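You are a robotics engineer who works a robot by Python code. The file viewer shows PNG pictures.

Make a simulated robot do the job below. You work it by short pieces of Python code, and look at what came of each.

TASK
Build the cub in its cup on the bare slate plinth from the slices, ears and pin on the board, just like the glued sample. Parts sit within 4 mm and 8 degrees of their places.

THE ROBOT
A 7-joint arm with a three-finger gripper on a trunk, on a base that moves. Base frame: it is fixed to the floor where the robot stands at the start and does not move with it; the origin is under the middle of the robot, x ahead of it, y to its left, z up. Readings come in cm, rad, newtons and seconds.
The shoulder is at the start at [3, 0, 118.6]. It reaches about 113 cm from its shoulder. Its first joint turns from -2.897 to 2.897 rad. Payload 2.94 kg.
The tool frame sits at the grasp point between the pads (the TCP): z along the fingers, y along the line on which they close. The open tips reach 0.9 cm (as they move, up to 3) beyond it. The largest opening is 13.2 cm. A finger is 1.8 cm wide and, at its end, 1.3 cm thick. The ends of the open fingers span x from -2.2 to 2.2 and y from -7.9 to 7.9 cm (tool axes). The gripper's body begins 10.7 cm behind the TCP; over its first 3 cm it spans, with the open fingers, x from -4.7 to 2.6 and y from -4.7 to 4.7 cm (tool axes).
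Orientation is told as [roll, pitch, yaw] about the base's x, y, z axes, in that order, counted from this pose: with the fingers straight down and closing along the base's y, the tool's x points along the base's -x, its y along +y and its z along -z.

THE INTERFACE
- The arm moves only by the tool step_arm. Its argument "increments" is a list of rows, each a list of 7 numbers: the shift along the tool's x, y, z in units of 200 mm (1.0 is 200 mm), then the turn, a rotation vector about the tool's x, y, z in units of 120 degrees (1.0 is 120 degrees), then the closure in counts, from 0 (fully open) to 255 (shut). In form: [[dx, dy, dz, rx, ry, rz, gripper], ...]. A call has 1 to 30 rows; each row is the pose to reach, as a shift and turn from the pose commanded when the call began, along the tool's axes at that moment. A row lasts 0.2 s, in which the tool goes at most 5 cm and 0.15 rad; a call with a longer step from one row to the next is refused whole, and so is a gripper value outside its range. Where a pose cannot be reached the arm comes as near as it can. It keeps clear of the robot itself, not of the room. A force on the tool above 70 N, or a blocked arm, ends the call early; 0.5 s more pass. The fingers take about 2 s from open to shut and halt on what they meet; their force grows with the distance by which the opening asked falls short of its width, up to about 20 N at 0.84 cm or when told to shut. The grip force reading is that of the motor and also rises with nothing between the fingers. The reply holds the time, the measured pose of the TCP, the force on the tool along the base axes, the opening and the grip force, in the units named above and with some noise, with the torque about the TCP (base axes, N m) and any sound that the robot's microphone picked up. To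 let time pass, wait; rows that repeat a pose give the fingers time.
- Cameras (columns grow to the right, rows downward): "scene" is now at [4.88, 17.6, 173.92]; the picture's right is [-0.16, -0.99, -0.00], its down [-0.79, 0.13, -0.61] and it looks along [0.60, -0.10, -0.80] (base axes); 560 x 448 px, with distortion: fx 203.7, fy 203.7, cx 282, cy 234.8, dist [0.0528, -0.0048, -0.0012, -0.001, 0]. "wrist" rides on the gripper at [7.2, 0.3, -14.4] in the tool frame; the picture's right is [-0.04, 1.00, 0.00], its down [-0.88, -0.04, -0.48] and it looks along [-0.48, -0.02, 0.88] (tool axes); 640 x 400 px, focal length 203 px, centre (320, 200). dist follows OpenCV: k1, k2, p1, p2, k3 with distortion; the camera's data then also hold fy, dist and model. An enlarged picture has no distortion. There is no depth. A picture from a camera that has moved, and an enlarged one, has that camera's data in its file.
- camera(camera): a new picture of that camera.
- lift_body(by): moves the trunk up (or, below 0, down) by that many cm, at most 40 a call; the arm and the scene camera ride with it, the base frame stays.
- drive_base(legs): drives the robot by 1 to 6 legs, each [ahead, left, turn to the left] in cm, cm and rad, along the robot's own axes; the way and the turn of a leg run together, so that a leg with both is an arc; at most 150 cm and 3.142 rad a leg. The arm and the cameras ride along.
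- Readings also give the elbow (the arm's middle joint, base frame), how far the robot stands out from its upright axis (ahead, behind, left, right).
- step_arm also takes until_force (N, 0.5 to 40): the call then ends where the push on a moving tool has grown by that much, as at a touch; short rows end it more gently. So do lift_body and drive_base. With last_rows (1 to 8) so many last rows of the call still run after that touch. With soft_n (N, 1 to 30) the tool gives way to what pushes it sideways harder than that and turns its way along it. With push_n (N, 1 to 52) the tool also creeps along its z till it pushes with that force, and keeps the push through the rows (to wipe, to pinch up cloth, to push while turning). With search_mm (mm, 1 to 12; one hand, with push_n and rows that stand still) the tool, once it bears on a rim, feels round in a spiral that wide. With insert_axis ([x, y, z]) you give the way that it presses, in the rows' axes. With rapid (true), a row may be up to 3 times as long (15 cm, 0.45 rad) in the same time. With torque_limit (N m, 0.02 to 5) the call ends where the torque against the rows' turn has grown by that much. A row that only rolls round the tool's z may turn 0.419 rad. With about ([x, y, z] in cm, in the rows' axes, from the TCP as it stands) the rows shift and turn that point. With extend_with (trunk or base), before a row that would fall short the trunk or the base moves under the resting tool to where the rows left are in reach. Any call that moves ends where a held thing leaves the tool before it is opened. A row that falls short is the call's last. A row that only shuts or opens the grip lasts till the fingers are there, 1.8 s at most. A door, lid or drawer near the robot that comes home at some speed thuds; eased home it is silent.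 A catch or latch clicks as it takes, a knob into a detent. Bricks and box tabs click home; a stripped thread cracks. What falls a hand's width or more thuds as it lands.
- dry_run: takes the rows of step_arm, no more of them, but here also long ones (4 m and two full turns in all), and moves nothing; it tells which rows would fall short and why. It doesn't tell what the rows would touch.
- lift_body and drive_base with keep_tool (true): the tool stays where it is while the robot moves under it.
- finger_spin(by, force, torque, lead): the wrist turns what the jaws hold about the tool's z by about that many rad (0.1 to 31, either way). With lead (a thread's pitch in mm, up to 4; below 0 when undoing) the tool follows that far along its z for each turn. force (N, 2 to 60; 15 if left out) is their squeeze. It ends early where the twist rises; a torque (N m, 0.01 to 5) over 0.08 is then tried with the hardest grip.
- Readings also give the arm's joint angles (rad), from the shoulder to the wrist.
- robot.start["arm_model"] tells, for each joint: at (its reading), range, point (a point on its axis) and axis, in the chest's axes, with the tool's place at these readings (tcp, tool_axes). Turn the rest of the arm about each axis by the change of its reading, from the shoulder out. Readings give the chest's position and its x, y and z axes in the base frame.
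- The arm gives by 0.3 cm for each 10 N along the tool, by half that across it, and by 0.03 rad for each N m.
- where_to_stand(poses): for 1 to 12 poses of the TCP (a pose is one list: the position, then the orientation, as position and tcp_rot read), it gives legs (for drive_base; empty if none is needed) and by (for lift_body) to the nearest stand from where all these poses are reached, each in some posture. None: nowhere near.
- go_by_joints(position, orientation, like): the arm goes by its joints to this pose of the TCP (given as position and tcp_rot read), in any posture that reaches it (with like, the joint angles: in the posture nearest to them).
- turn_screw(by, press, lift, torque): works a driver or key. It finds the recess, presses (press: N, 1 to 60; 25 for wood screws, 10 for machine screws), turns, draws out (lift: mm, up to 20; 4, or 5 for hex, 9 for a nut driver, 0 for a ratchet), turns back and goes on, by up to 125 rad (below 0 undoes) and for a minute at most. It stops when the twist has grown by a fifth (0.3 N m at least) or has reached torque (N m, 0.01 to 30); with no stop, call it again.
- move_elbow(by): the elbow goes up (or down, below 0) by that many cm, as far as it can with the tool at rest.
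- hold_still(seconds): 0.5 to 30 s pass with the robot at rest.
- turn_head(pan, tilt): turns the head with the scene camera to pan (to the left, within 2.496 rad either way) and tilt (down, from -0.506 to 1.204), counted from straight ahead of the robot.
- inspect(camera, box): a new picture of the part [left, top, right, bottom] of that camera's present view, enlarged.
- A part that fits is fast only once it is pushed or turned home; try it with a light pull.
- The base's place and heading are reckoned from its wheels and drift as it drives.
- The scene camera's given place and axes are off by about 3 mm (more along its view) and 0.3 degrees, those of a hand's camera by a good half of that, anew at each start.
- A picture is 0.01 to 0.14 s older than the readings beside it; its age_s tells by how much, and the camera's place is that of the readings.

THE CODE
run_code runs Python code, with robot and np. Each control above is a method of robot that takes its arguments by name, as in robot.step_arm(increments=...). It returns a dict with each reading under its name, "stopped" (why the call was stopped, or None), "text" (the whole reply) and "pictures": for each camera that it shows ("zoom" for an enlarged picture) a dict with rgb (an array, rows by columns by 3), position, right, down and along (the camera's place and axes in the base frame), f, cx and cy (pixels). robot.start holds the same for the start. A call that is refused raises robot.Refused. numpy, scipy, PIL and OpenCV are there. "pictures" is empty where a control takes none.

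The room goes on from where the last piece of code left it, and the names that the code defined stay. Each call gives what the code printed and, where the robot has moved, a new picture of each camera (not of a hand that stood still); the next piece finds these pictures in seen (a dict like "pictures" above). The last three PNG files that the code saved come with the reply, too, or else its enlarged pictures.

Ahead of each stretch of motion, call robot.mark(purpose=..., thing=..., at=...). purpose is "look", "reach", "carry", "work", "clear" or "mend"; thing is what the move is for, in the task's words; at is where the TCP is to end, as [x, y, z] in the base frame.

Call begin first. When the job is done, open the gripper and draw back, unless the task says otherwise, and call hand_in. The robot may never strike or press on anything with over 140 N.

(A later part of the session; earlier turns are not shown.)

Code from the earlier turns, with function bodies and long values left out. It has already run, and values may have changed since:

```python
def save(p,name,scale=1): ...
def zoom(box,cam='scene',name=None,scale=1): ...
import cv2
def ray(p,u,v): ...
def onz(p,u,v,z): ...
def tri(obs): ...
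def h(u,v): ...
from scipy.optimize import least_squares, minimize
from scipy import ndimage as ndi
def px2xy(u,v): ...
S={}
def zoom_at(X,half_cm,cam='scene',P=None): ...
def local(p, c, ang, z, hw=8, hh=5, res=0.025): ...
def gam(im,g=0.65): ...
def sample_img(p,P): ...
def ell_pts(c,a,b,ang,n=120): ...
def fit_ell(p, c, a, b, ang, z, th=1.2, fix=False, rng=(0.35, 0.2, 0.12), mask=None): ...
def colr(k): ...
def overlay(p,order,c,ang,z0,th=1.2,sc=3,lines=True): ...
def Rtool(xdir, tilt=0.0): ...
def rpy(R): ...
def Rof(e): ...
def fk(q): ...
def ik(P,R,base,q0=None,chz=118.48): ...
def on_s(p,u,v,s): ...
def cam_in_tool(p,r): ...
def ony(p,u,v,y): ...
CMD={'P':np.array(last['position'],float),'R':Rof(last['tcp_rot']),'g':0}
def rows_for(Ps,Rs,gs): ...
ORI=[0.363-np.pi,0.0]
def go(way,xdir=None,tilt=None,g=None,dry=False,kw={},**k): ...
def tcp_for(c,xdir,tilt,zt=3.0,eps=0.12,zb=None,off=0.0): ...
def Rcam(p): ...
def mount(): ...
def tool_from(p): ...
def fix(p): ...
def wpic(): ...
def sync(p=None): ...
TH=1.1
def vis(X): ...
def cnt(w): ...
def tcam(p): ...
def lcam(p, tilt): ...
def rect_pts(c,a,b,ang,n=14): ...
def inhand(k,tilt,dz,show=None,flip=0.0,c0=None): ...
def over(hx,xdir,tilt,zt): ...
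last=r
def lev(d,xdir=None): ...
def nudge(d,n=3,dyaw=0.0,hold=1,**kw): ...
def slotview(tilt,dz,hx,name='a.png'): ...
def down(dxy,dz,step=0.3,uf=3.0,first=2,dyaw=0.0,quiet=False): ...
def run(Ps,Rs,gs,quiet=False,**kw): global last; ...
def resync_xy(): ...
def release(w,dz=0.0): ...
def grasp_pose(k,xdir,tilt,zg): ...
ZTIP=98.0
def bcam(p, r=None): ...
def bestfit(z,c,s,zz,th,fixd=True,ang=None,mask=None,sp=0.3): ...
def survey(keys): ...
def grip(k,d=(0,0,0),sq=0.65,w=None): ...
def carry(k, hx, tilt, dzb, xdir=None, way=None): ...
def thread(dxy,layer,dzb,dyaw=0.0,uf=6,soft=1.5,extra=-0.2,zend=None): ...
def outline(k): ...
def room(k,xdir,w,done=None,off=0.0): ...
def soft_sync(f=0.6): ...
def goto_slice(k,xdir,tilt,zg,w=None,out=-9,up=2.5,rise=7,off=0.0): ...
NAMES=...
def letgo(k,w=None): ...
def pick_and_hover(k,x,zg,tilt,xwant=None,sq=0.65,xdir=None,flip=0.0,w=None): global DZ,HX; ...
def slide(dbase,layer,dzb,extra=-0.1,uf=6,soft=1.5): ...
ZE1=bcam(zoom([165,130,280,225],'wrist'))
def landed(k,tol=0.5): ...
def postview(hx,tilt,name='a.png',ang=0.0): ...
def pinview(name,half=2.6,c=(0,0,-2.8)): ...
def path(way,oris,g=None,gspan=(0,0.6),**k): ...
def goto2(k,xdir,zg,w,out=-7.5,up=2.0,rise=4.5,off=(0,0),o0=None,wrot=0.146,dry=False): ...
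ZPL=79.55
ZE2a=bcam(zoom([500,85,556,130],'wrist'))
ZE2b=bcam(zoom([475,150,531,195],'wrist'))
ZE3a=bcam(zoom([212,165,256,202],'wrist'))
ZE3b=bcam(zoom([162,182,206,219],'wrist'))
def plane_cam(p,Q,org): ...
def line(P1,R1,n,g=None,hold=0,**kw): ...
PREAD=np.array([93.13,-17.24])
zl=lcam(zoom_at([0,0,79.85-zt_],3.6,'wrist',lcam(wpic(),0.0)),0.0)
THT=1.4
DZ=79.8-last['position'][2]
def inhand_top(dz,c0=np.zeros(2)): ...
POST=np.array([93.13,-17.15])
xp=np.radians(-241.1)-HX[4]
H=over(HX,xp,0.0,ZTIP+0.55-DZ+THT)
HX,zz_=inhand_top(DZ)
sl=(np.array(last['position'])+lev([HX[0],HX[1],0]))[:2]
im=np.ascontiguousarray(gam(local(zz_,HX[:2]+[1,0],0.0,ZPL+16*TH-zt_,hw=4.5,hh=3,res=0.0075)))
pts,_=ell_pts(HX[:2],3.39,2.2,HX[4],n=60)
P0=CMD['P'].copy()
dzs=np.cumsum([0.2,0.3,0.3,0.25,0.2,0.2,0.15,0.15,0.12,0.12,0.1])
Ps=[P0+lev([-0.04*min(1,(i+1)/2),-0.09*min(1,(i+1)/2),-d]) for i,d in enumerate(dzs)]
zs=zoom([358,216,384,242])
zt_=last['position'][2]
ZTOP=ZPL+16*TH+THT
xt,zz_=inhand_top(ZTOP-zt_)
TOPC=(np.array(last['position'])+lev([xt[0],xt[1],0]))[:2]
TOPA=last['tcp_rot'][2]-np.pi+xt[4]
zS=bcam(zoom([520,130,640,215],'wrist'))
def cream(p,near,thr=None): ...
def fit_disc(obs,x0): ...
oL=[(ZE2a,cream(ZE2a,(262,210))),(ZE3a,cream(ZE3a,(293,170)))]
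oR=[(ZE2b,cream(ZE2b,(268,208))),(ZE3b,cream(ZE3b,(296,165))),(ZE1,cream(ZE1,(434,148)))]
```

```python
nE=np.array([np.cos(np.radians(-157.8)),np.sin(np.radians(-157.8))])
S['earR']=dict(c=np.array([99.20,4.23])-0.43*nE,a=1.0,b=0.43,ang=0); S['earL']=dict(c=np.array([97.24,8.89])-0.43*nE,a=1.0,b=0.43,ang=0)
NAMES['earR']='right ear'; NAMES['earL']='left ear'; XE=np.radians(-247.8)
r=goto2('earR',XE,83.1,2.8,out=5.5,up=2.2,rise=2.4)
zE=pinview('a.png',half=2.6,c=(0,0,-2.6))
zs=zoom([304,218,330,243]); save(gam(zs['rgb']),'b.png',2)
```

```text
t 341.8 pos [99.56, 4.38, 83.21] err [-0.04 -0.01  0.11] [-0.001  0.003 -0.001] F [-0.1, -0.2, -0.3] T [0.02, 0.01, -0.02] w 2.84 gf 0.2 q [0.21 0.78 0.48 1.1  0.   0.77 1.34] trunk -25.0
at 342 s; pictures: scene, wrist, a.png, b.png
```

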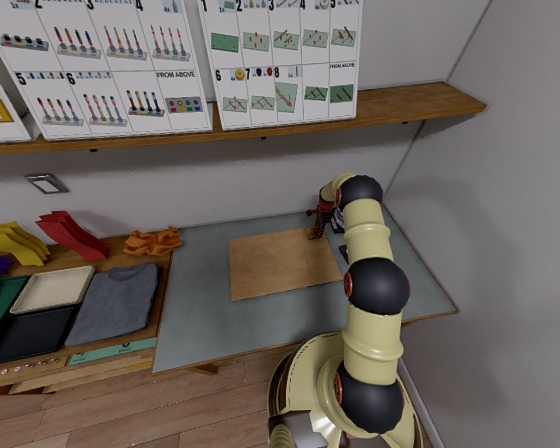

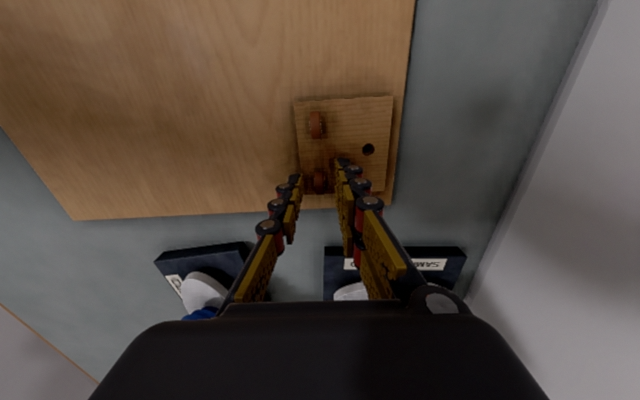

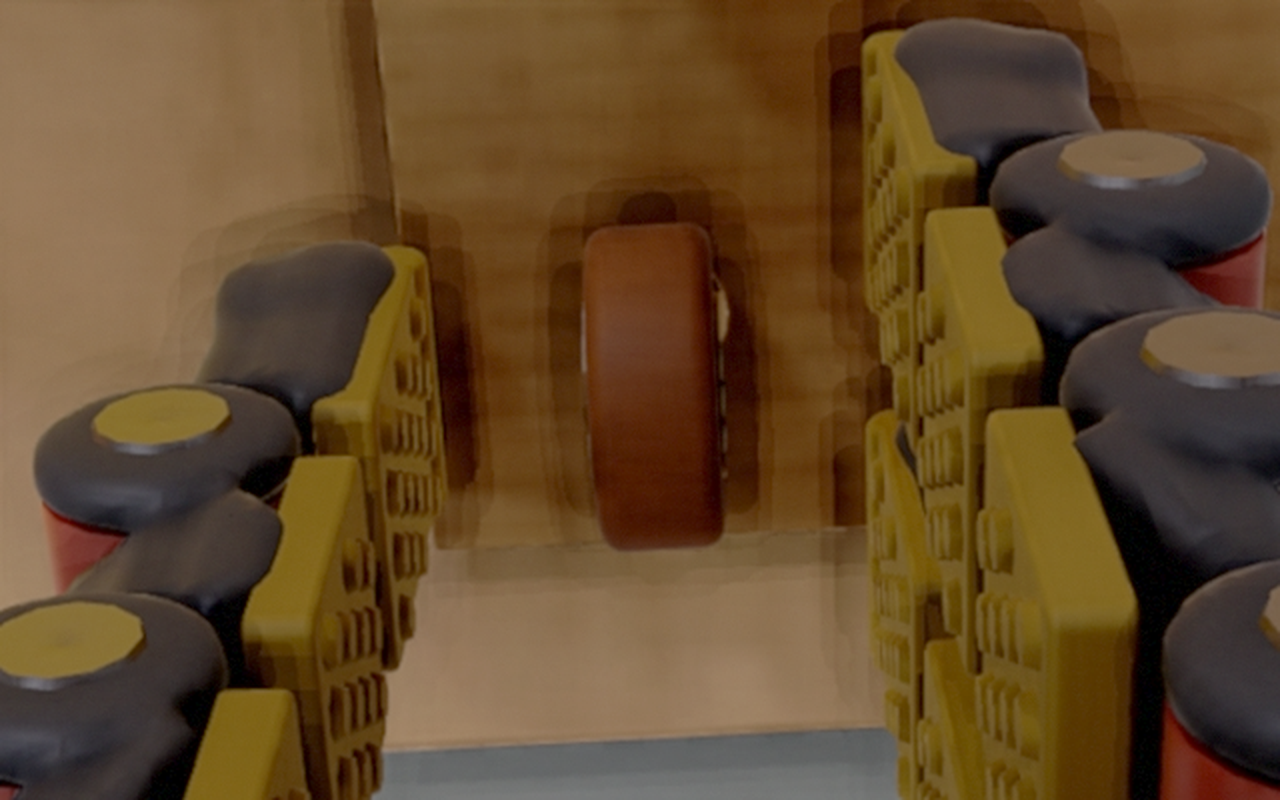

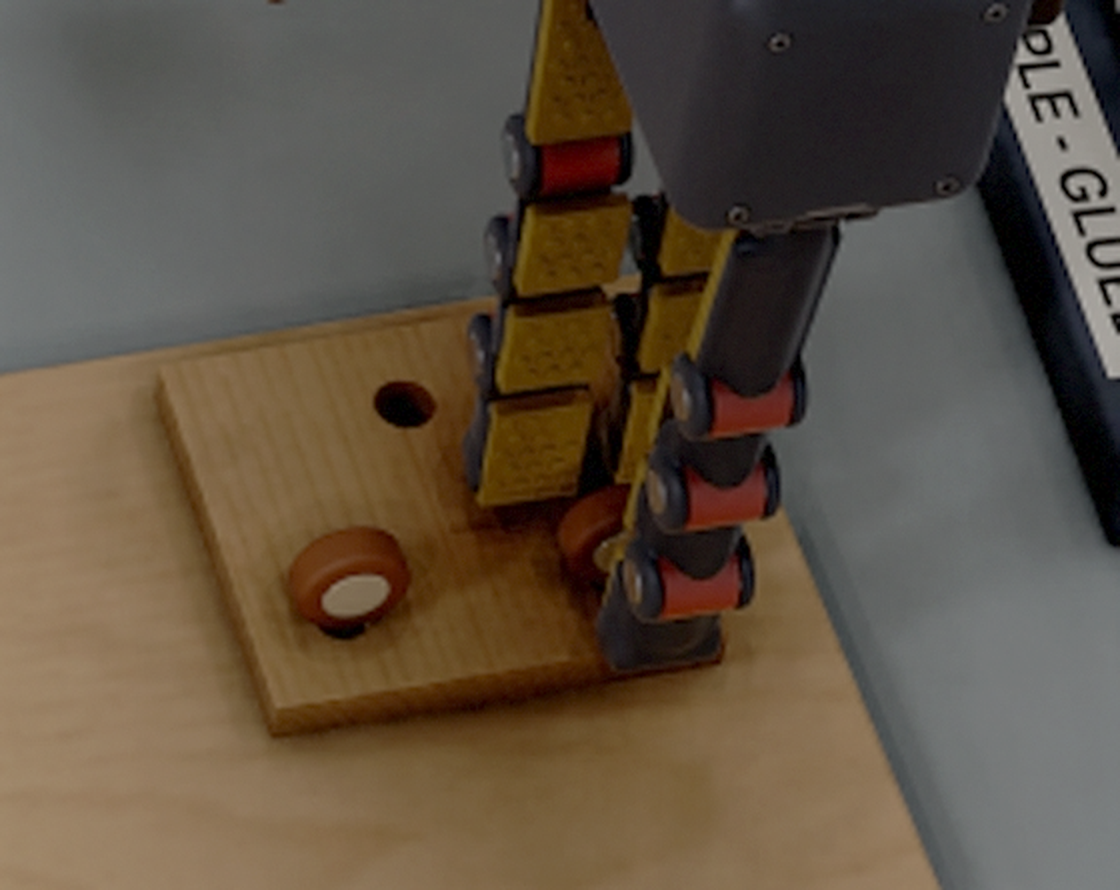

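```python
def ear_from(z,top,bot,zc):
    o,d1=ray(z,*h(*top)); _,d2=ray(z,*h(*bot)); d=(d1+d2)/np.linalg.norm(d1+d2); t=(zc-o[2])/d[2]
    return o+d*t, t*np.sin(np.arccos(d1@d2)/2)
zt_=last['position'][2]; ZEC=80.63
c,rad=ear_from(zE,(648,223),(662,549),ZEC-zt_); print(c.round(3),rad)
d=[c[0] if abs(c[0])>0.1 else 0.0,c[1]+0.07 if abs(c[1]+0.07)>0.08 else 0.0,-0.08]
P=CMD['P']+lev(d); g=cnt(0.15)
r=run([P]*3,[CMD['R']]*3,[CMD['g'],g,g]); ZG=last['position'][2]; EZ=ZEC-ZG
zE1=pinview('a.png',half=2.6,c=(0,0,-2.6))
robot.mark(purpose='carry',thing='right ear',at=[94.0,-18.8,102.0])
r=line(CMD['P']+[0,0,3.0],CMD['R'],4)
zE2=pinview('b.png',half=2.6,c=(0,0,-2.6))
zs=zoom([306,218,328,240]); save(gam(zs['rgb']),'c.png',2)
```

```text
[ 0.134 -0.105 -2.58 ] 1.0481435582718457
t 343.2 pos [99.55, 4.46, 83.29] err [ 0.   -0.06  0.27] [ 0.001 -0.003 -0.003] F [-0.5, -0.4, -0.2] T [0.0, 0.0, -0.01] w 0.81 gf 20.4 q [0.2  0.78 0.49 1.11 0.   0.76 1.34] trunk -25.0
   ['mean force: [-0.11, 0.15, 0.32]']
t 344.5 pos [99.6, 4.5, 86.03] err [ 0.05 -0.02  0.01] [-0.001  0.006 -0.002] F [-0.1, 0.9, -0.2] T [0.01, 0.0, -0.02] w 0.81 gf 19.7 q [0.2  0.74 0.47 1.12 0.   0.8  1.34] trunk -25.0
at 345 s; pictures: scene, wrist, a.png, b.png, c.png
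```

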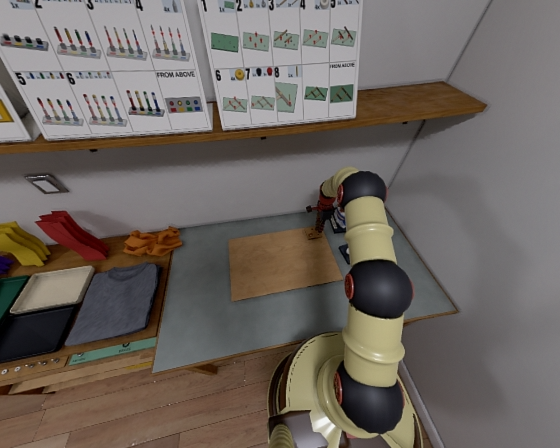

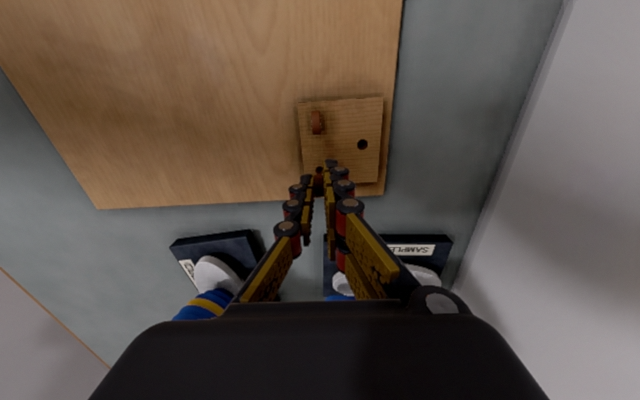

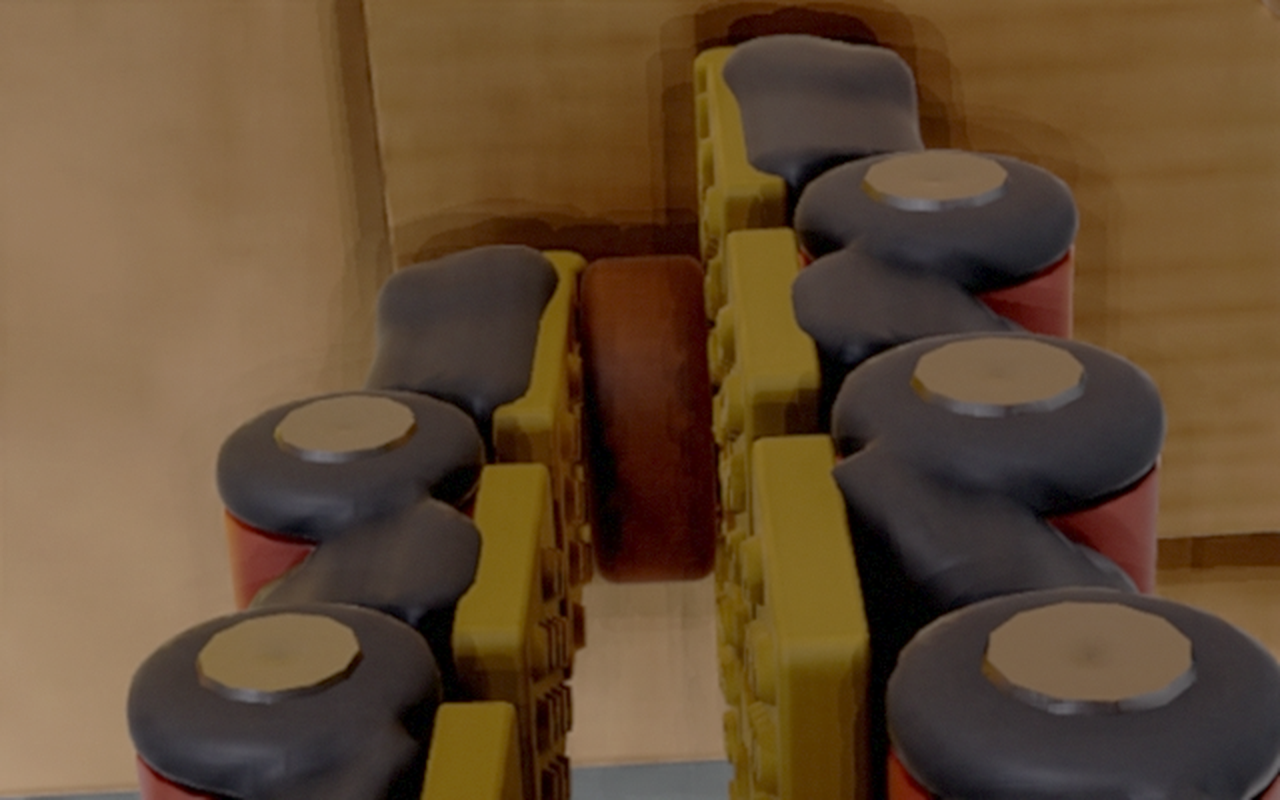

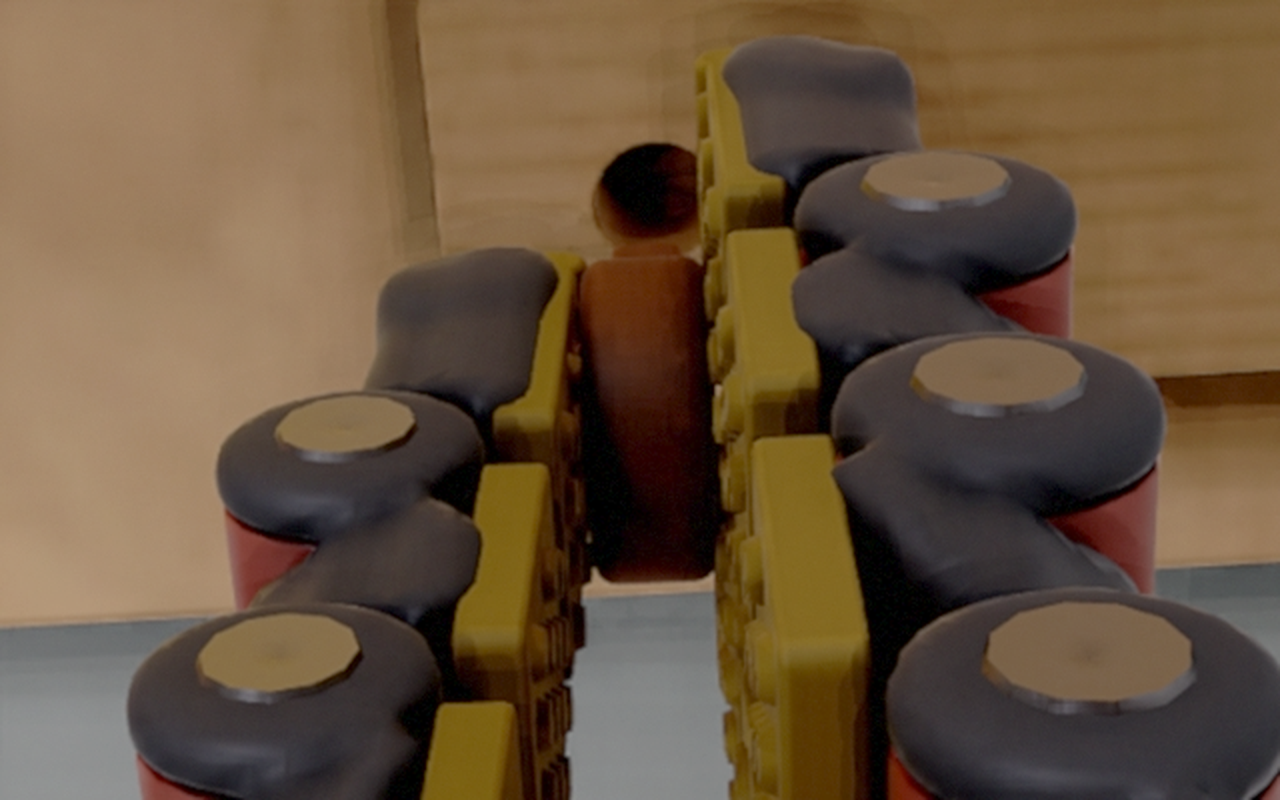

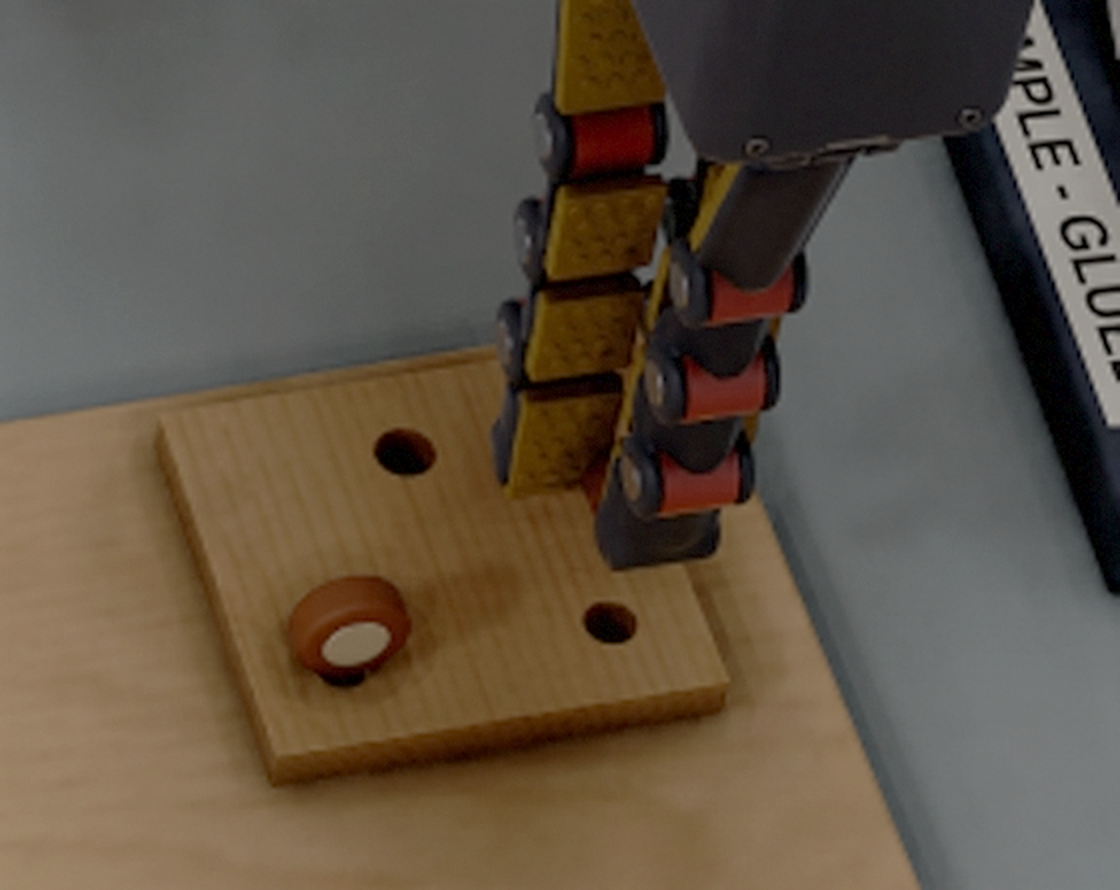

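```python
P=robot.camera(camera='scene')['pictures']['scene']
z1=zoom_at([113.3,-6.7,99.5],5,'scene',P); save(gam(z1['rgb']),'a_sample.png',2)
z2=zoom_at([93.1,-17.2,97.5],6,'scene',P); save(gam(z2['rgb']),'b_cub.png',2)
save(P,'c_scene.png',2)
print(S['earL'],S['earR'],S['top'],POST)
```

```text
{'c': array([97.63812435,  9.05247154]), 'a': 1.0, 'b': 0.43, 'ang': 0} {'c': array([99.59812435,  4.39247154]), 'a': 1.0, 'b': 0.43, 'ang': 0} {'c': array([77.35, -4.73]), 'a': 2.9, 'b': 1.9, 'ang': np.float64(-1.1728612573401895)} [ 93.13 -17.15]
at 345 s; pictures: a_sample.png, b_cub.png, c_scene.png
```

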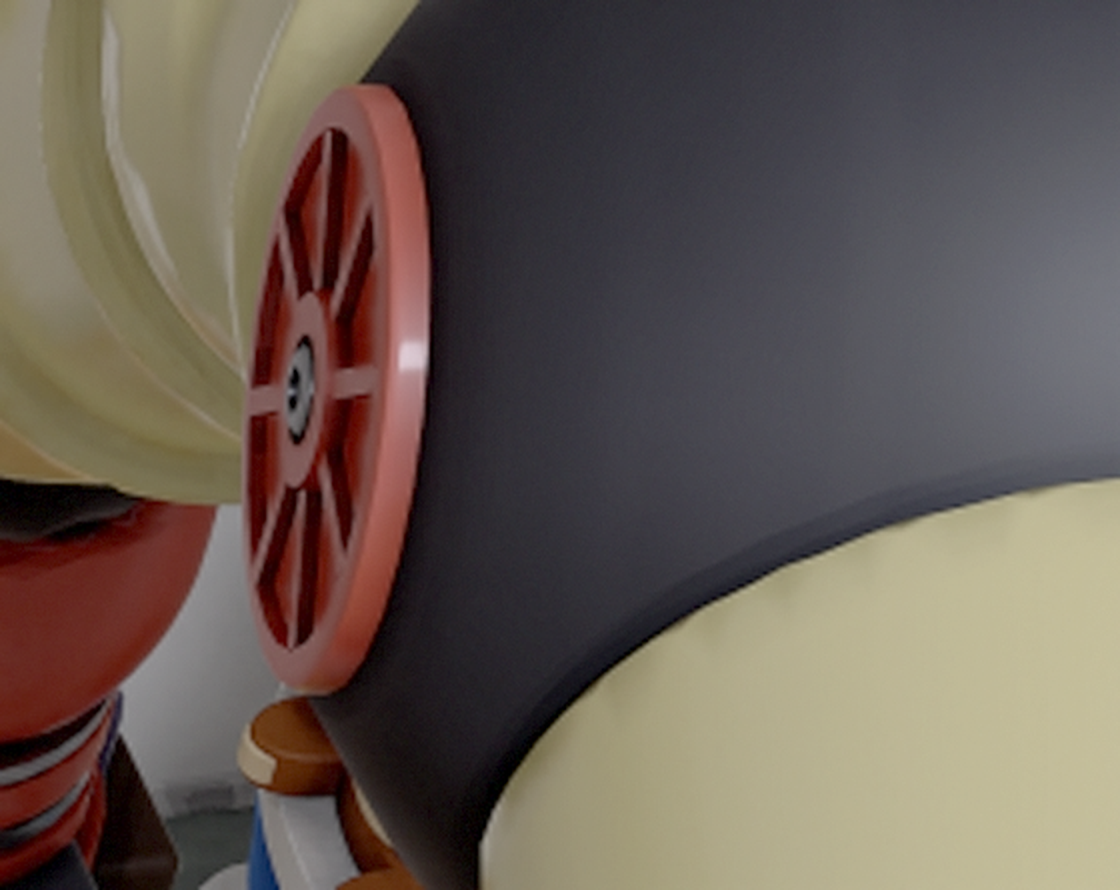

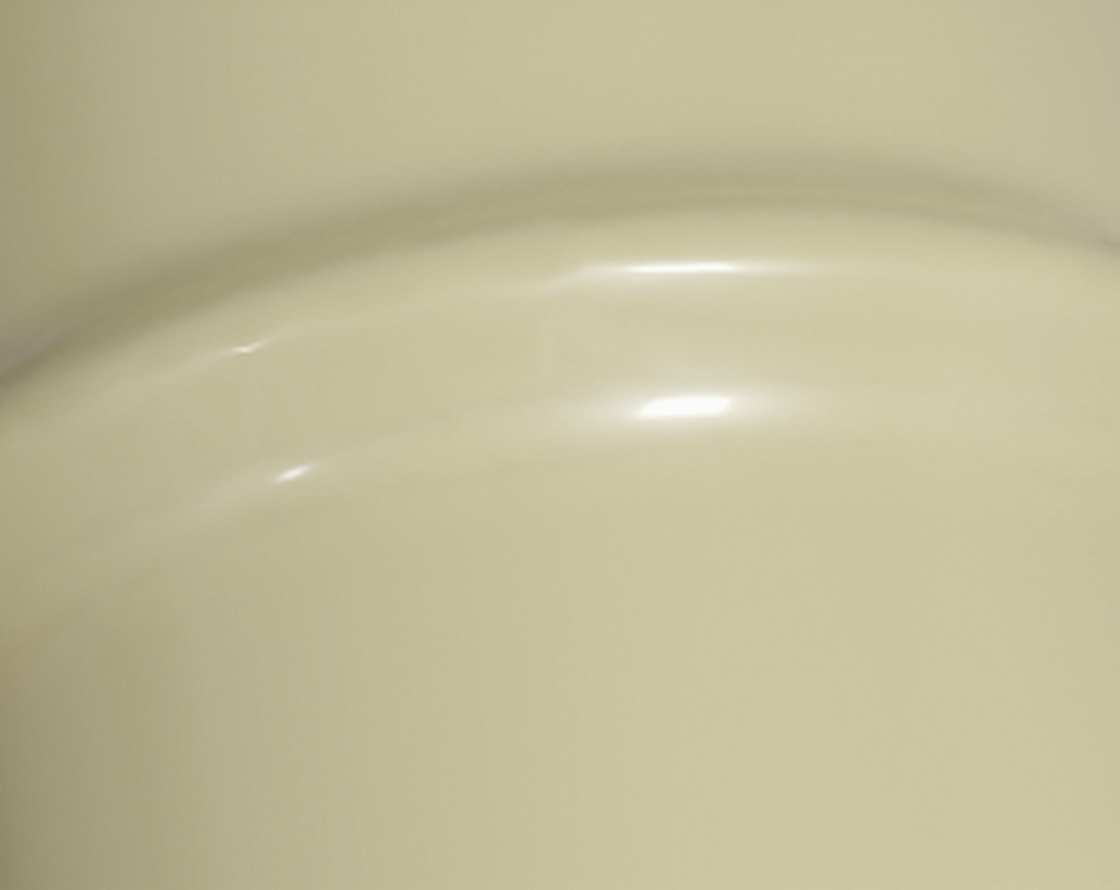

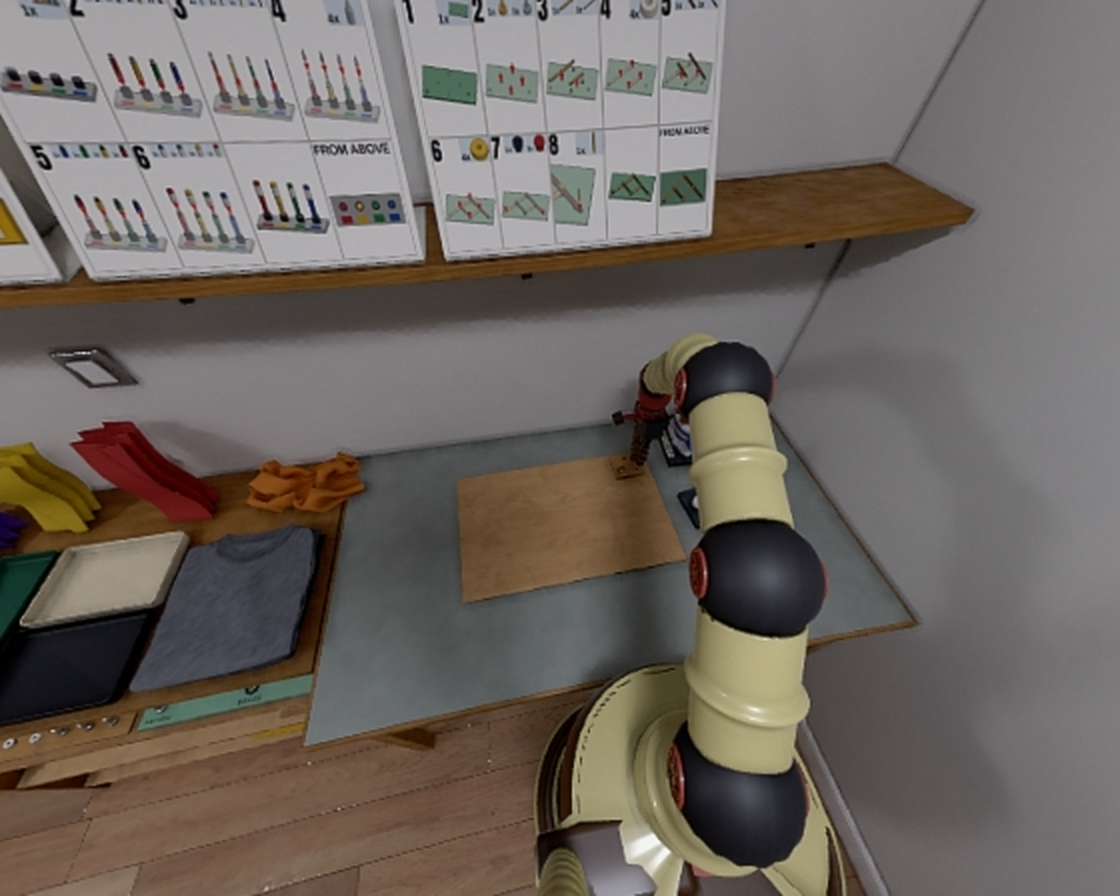

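```python
zE3=pinview('a.png',2.6,(0,0,-2.6))
print(ear_from(zE2,(643,258),(655,581),EZ))
save(gam(wpic()['rgb']),'b.png',2)
```

```text
(array([-0.13654812, -0.05330934, -2.66      ]), np.float64(1.0505098372674249))
at 345 s; pictures: a.png, b.png
```

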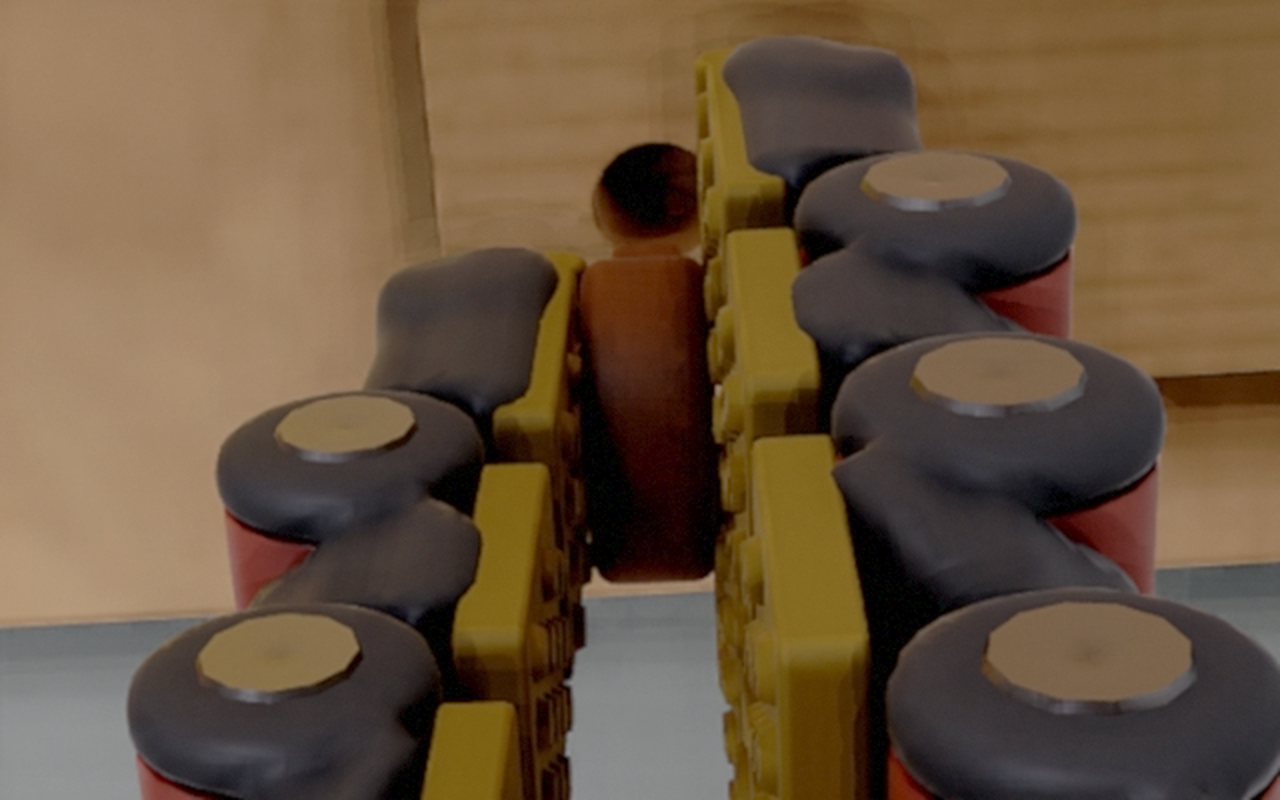

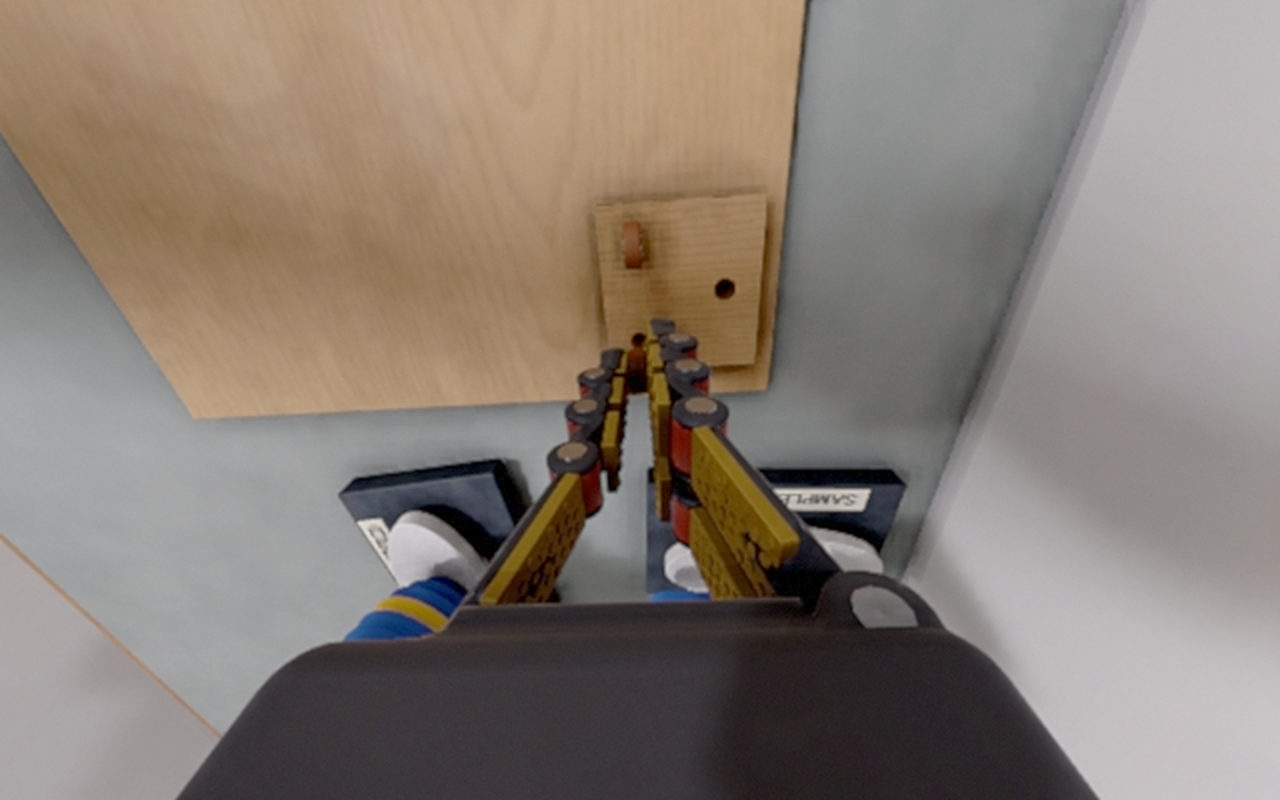

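```python
EH,_=ear_from(zE2,(643,258),(655,581),EZ)
for zt in (-4.3,-4.5,-4.7): print(zt,onz(zE2,*h(646,245),zt).round(3),onz(zE2,*h(614,246),zt).round(3),onz(zE2,*h(678,245),zt).round(3))
XH=np.radians(-240.8)
HC=np.array([93.09,-17.18])
def slot_tcp(sgn,eh,z,hc=None,xh=None):
    hc=HC if hc is None else hc; xh=XH if xh is None else xh
    return np.array([hc[0],hc[1],z])+lev([sgn*1.763-eh[0],-eh[1],0],xh)
G=slot_tcp(-1,EH,103.9); print(G)
way=[CMD['P']+[-0.3,-0.6,5.5],[96.0,-4.5,101.5],[94.2,-13.0,105.4],G+[0,0.2,1.4],G]
Ps,Rs,gs=go(way,XH,0.0,dry=True,smooth=1.3,v=3.6,ospan=(0.1,0.8))
print(np.round(Ps,1))
```

```text
-4.3 [ 0.451 -0.052 -4.3  ] [ 0.453  0.17  -4.3  ] [ 0.442 -0.274 -4.3  ]
-4.5 [ 0.375 -0.048 -4.5  ] [ 0.377  0.177 -4.5  ] [ 0.365 -0.272 -4.5  ]
-4.7 [ 0.299 -0.043 -4.7  ] [ 0.301  0.184 -4.7  ] [ 0.289 -0.27  -4.7  ]
[ 93.83694536 -18.62577322 103.9       ]
12 rows
every row is in reach
[[ 99.5   4.4  86.9]
 [ 99.4   4.1  89.4]
 [ 98.9   3.   92.6]
 [ 98.1   0.8  95.2]
 [ 97.2  -1.3  97.7]
 [ 96.4  -3.5 100.3]
 [ 95.6  -6.2 102.3]
 [ 95.   -9.3 103.7]
 [ 94.4 -12.4 105. ]
 [ 94.  -15.8 105.3]
 [ 93.9 -18.2 104.6]
 [ 93.8 -18.6 103.9]]
at 345 s; pictures: scene, wrist
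```

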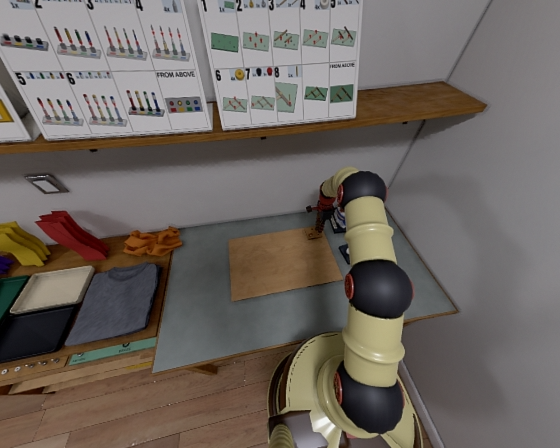

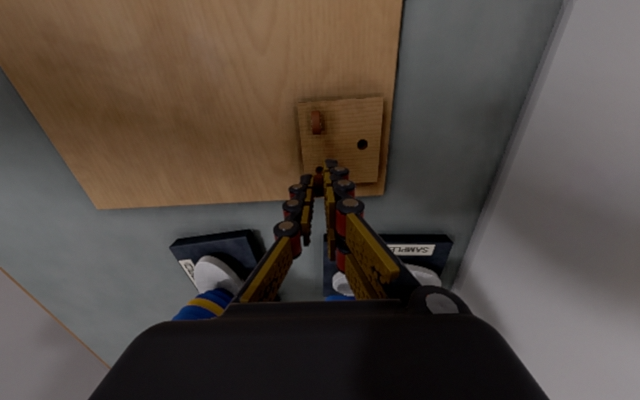

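```python
G=slot_tcp(-1,EH,104.1)
robot.mark(purpose='carry',thing=NAMES['earR'],at=slot_tcp(-1,EH,102.15).round(1).tolist())
way=[CMD['P']+[-0.3,-0.6,5.5],[96.0,-4.5,101.5],[94.2,-12.5,105.5],G+[0,0.2,1.3],G]
r=go(way,XH,0.0,smooth=1.2,v=3.0,ospan=(0.1,0.8))
zH1=pinview('a.png',3.4,(0.9,0,-5.2))
zs=zoom_at([93.4,-17.8,99.0],4.5); save(gam(zs['rgb']),'b.png',2)
```

```text
t 348.4 pos [93.9, -18.68, 104.25] err [ 0.06 -0.05  0.15] [ 0.002 -0.002  0.   ] F [0.5, 0.6, 0.1] T [0.03, -0.02, 0.02] w 0.81 gf 19.8 q [0.55 0.4  0.44 1.33 0.   0.97 0.87] trunk -25.0
at 348 s; pictures: scene, wrist, a.png, b.png
```

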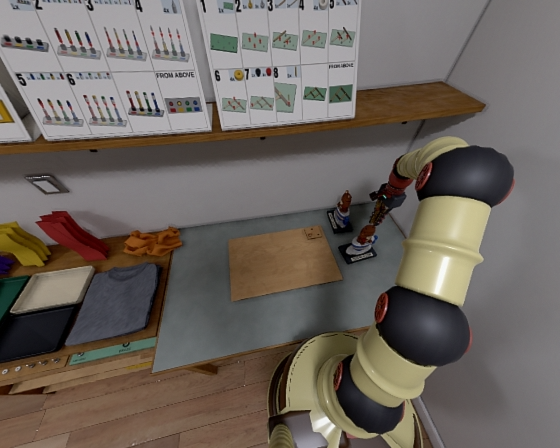

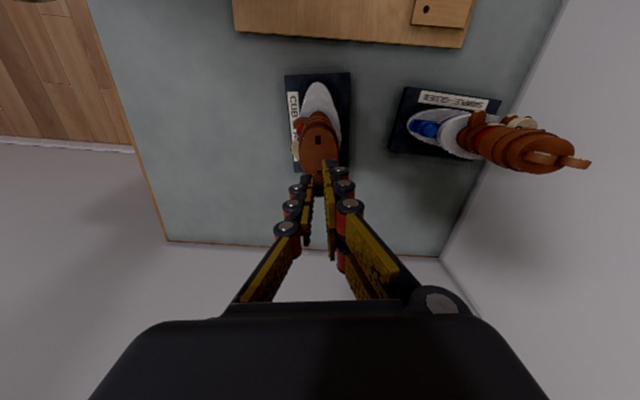

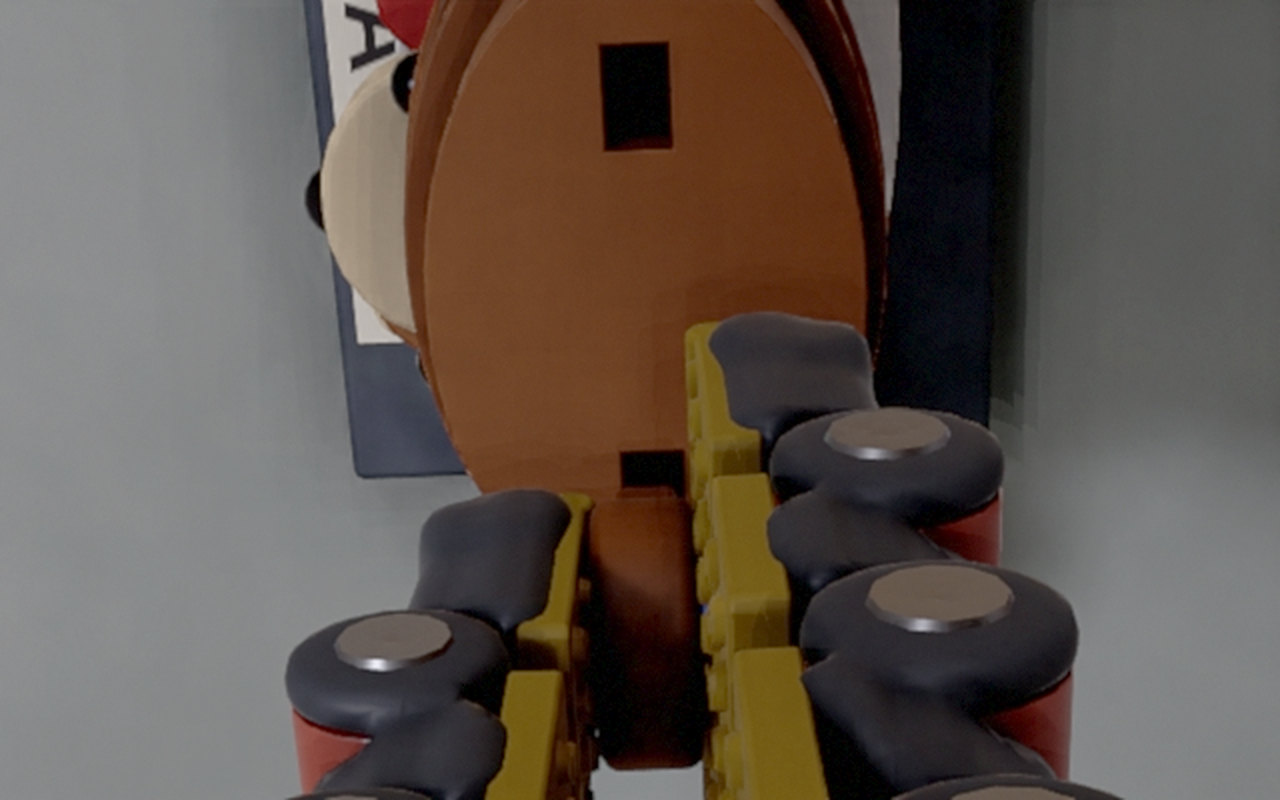

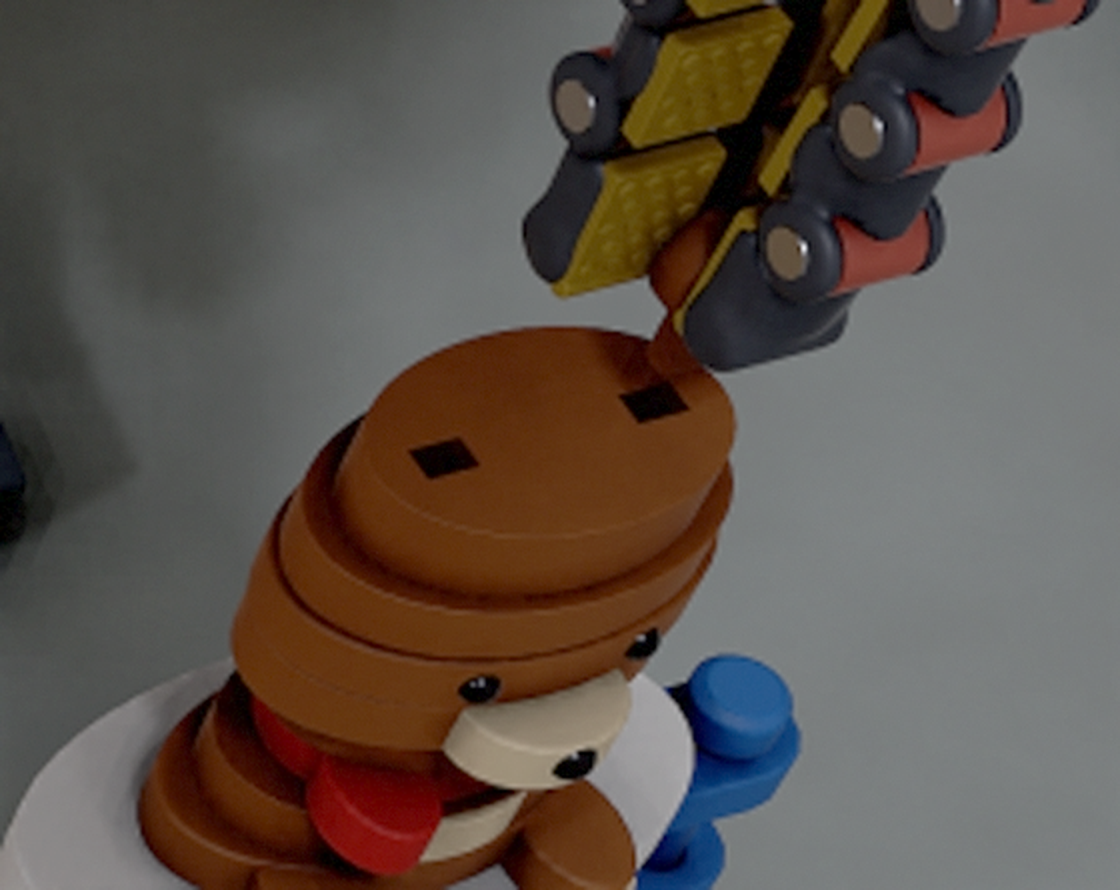

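```python
for dz in (-5.6,-5.7,-5.8,-5.9):
    L=np.array([onz(zH1,*h(*p),dz) for p in [(599,43),(668,42),(673,149),(604,151)]])
    Rr=np.array([onz(zH1,*h(*p),dz) for p in [(620,451),(684,450)]])
    print(dz,'L c',L.mean(0).round(3),'size',np.linalg.norm(L[0]-L[3]).round(3),np.linalg.norm(L[0]-L[1]).round(3),'R edge',Rr.mean(0).round(3),np.linalg.norm(Rr[0]-Rr[1]).round(3),'spacing',np.linalg.norm(L[:2].mean(0)-Rr.mean(0)).round(3),'ang',np.degrees(np.arctan2(*(L[:2].mean(0)-Rr.mean(0))[1::-1])).round(2))
zH2=pinview('a.png',1.6,(0.2,0,-5.0))
im=zH2['rgb'].astype(float); save(gam(np.clip(im*2.2,0,255)),'a.png',2)
zs=zoom_at([93.9,-18.6,99.3],2.0); save(gam(np.clip(zs['rgb']*1.6,0,255)),'b.png',2)
```

```text
-5.6 L c [ 3.352 -0.104 -5.6  ] size 0.868 0.559 R edge [ 0.299 -0.099 -5.6  ] 0.563 spacing 3.485 ang -0.07
-5.7 L c [ 3.331 -0.102 -5.7  ] size 0.872 0.562 R edge [ 0.262 -0.097 -5.7  ] 0.566 spacing 3.503 ang -0.07
-5.8 L c [ 3.31 -0.1  -5.8 ] size 0.876 0.565 R edge [ 0.226 -0.095 -5.8  ] 0.569 spacing 3.52 ang -0.07
-5.9 L c [ 3.289 -0.098 -5.9  ] size 0.881 0.568 R edge [ 0.19  -0.093 -5.9  ] 0.572 spacing 3.538 ang -0.07
at 348 s; pictures: a.png, b.png
```

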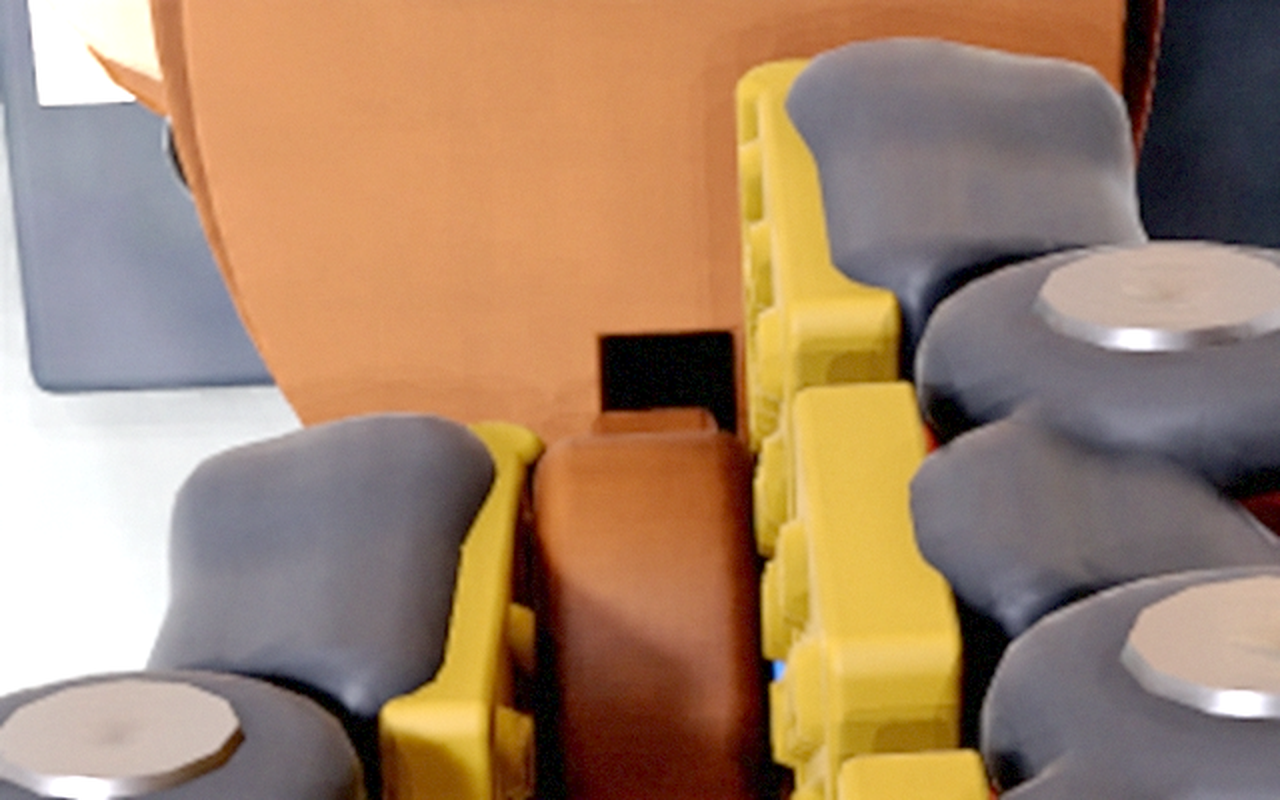

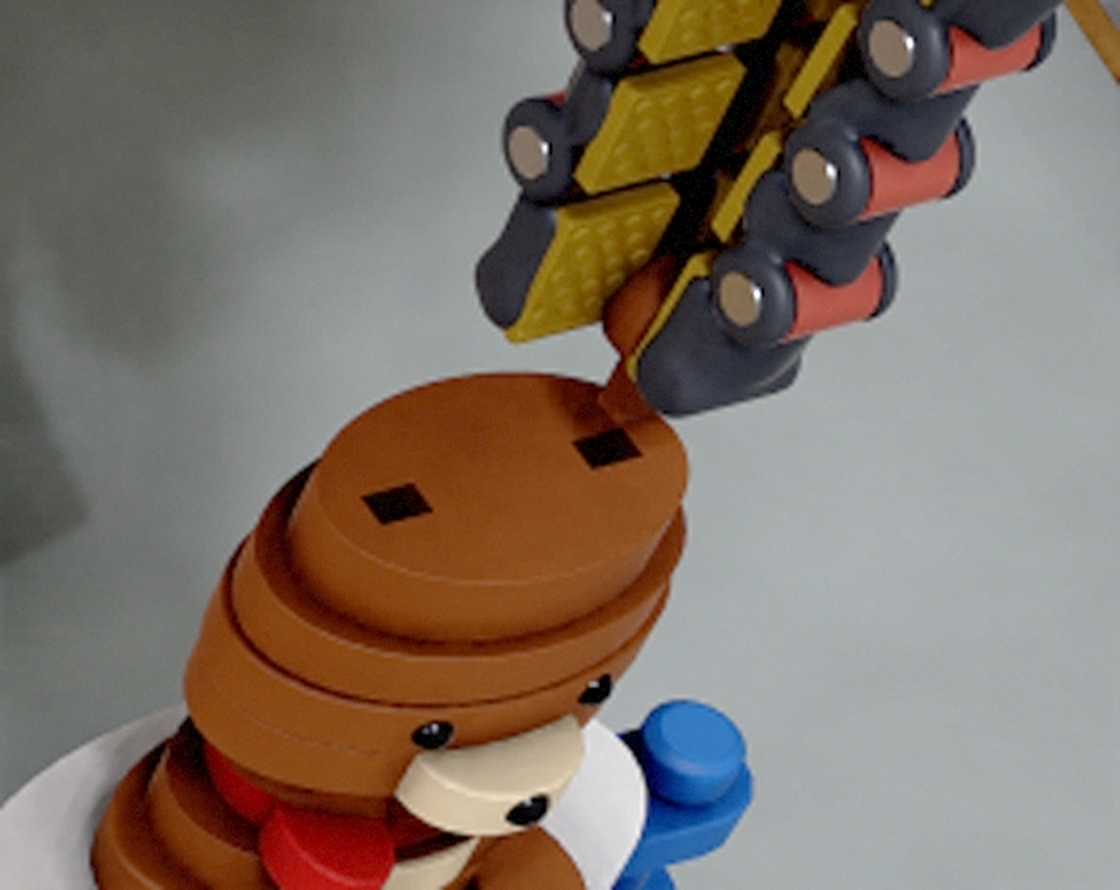

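```python
r=down((-0.085,-0.047),-0.65,step=0.22,uf=2.5)
zH3=pinview('a.png',3.4,(0.9,0,-4.8))
zH4=pinview('b.png',1.6,(0.2,0,-4.8)); save(gam(np.clip(zH4['rgb']*2.2,0,255)),'b.png',2)
zs=zoom_at([93.9,-18.6,99.3],2.0); save(gam(np.clip(zs['rgb']*1.6,0,255)),'c.png',2)
```

```text
t 349.4 pos [93.91, -18.71, 103.57] err [-0.01 -0.03  0.12] [ 0.002 -0.001  0.   ] F [0.2, 0.4, 0.4] T [-0.02, -0.02, 0.02] w 0.81 gf 20.1 q [0.55 0.4  0.44 1.33 0.   0.96 0.87] trunk -25.0
at 349 s; pictures: scene, wrist, a.png, b.png, c.png
```

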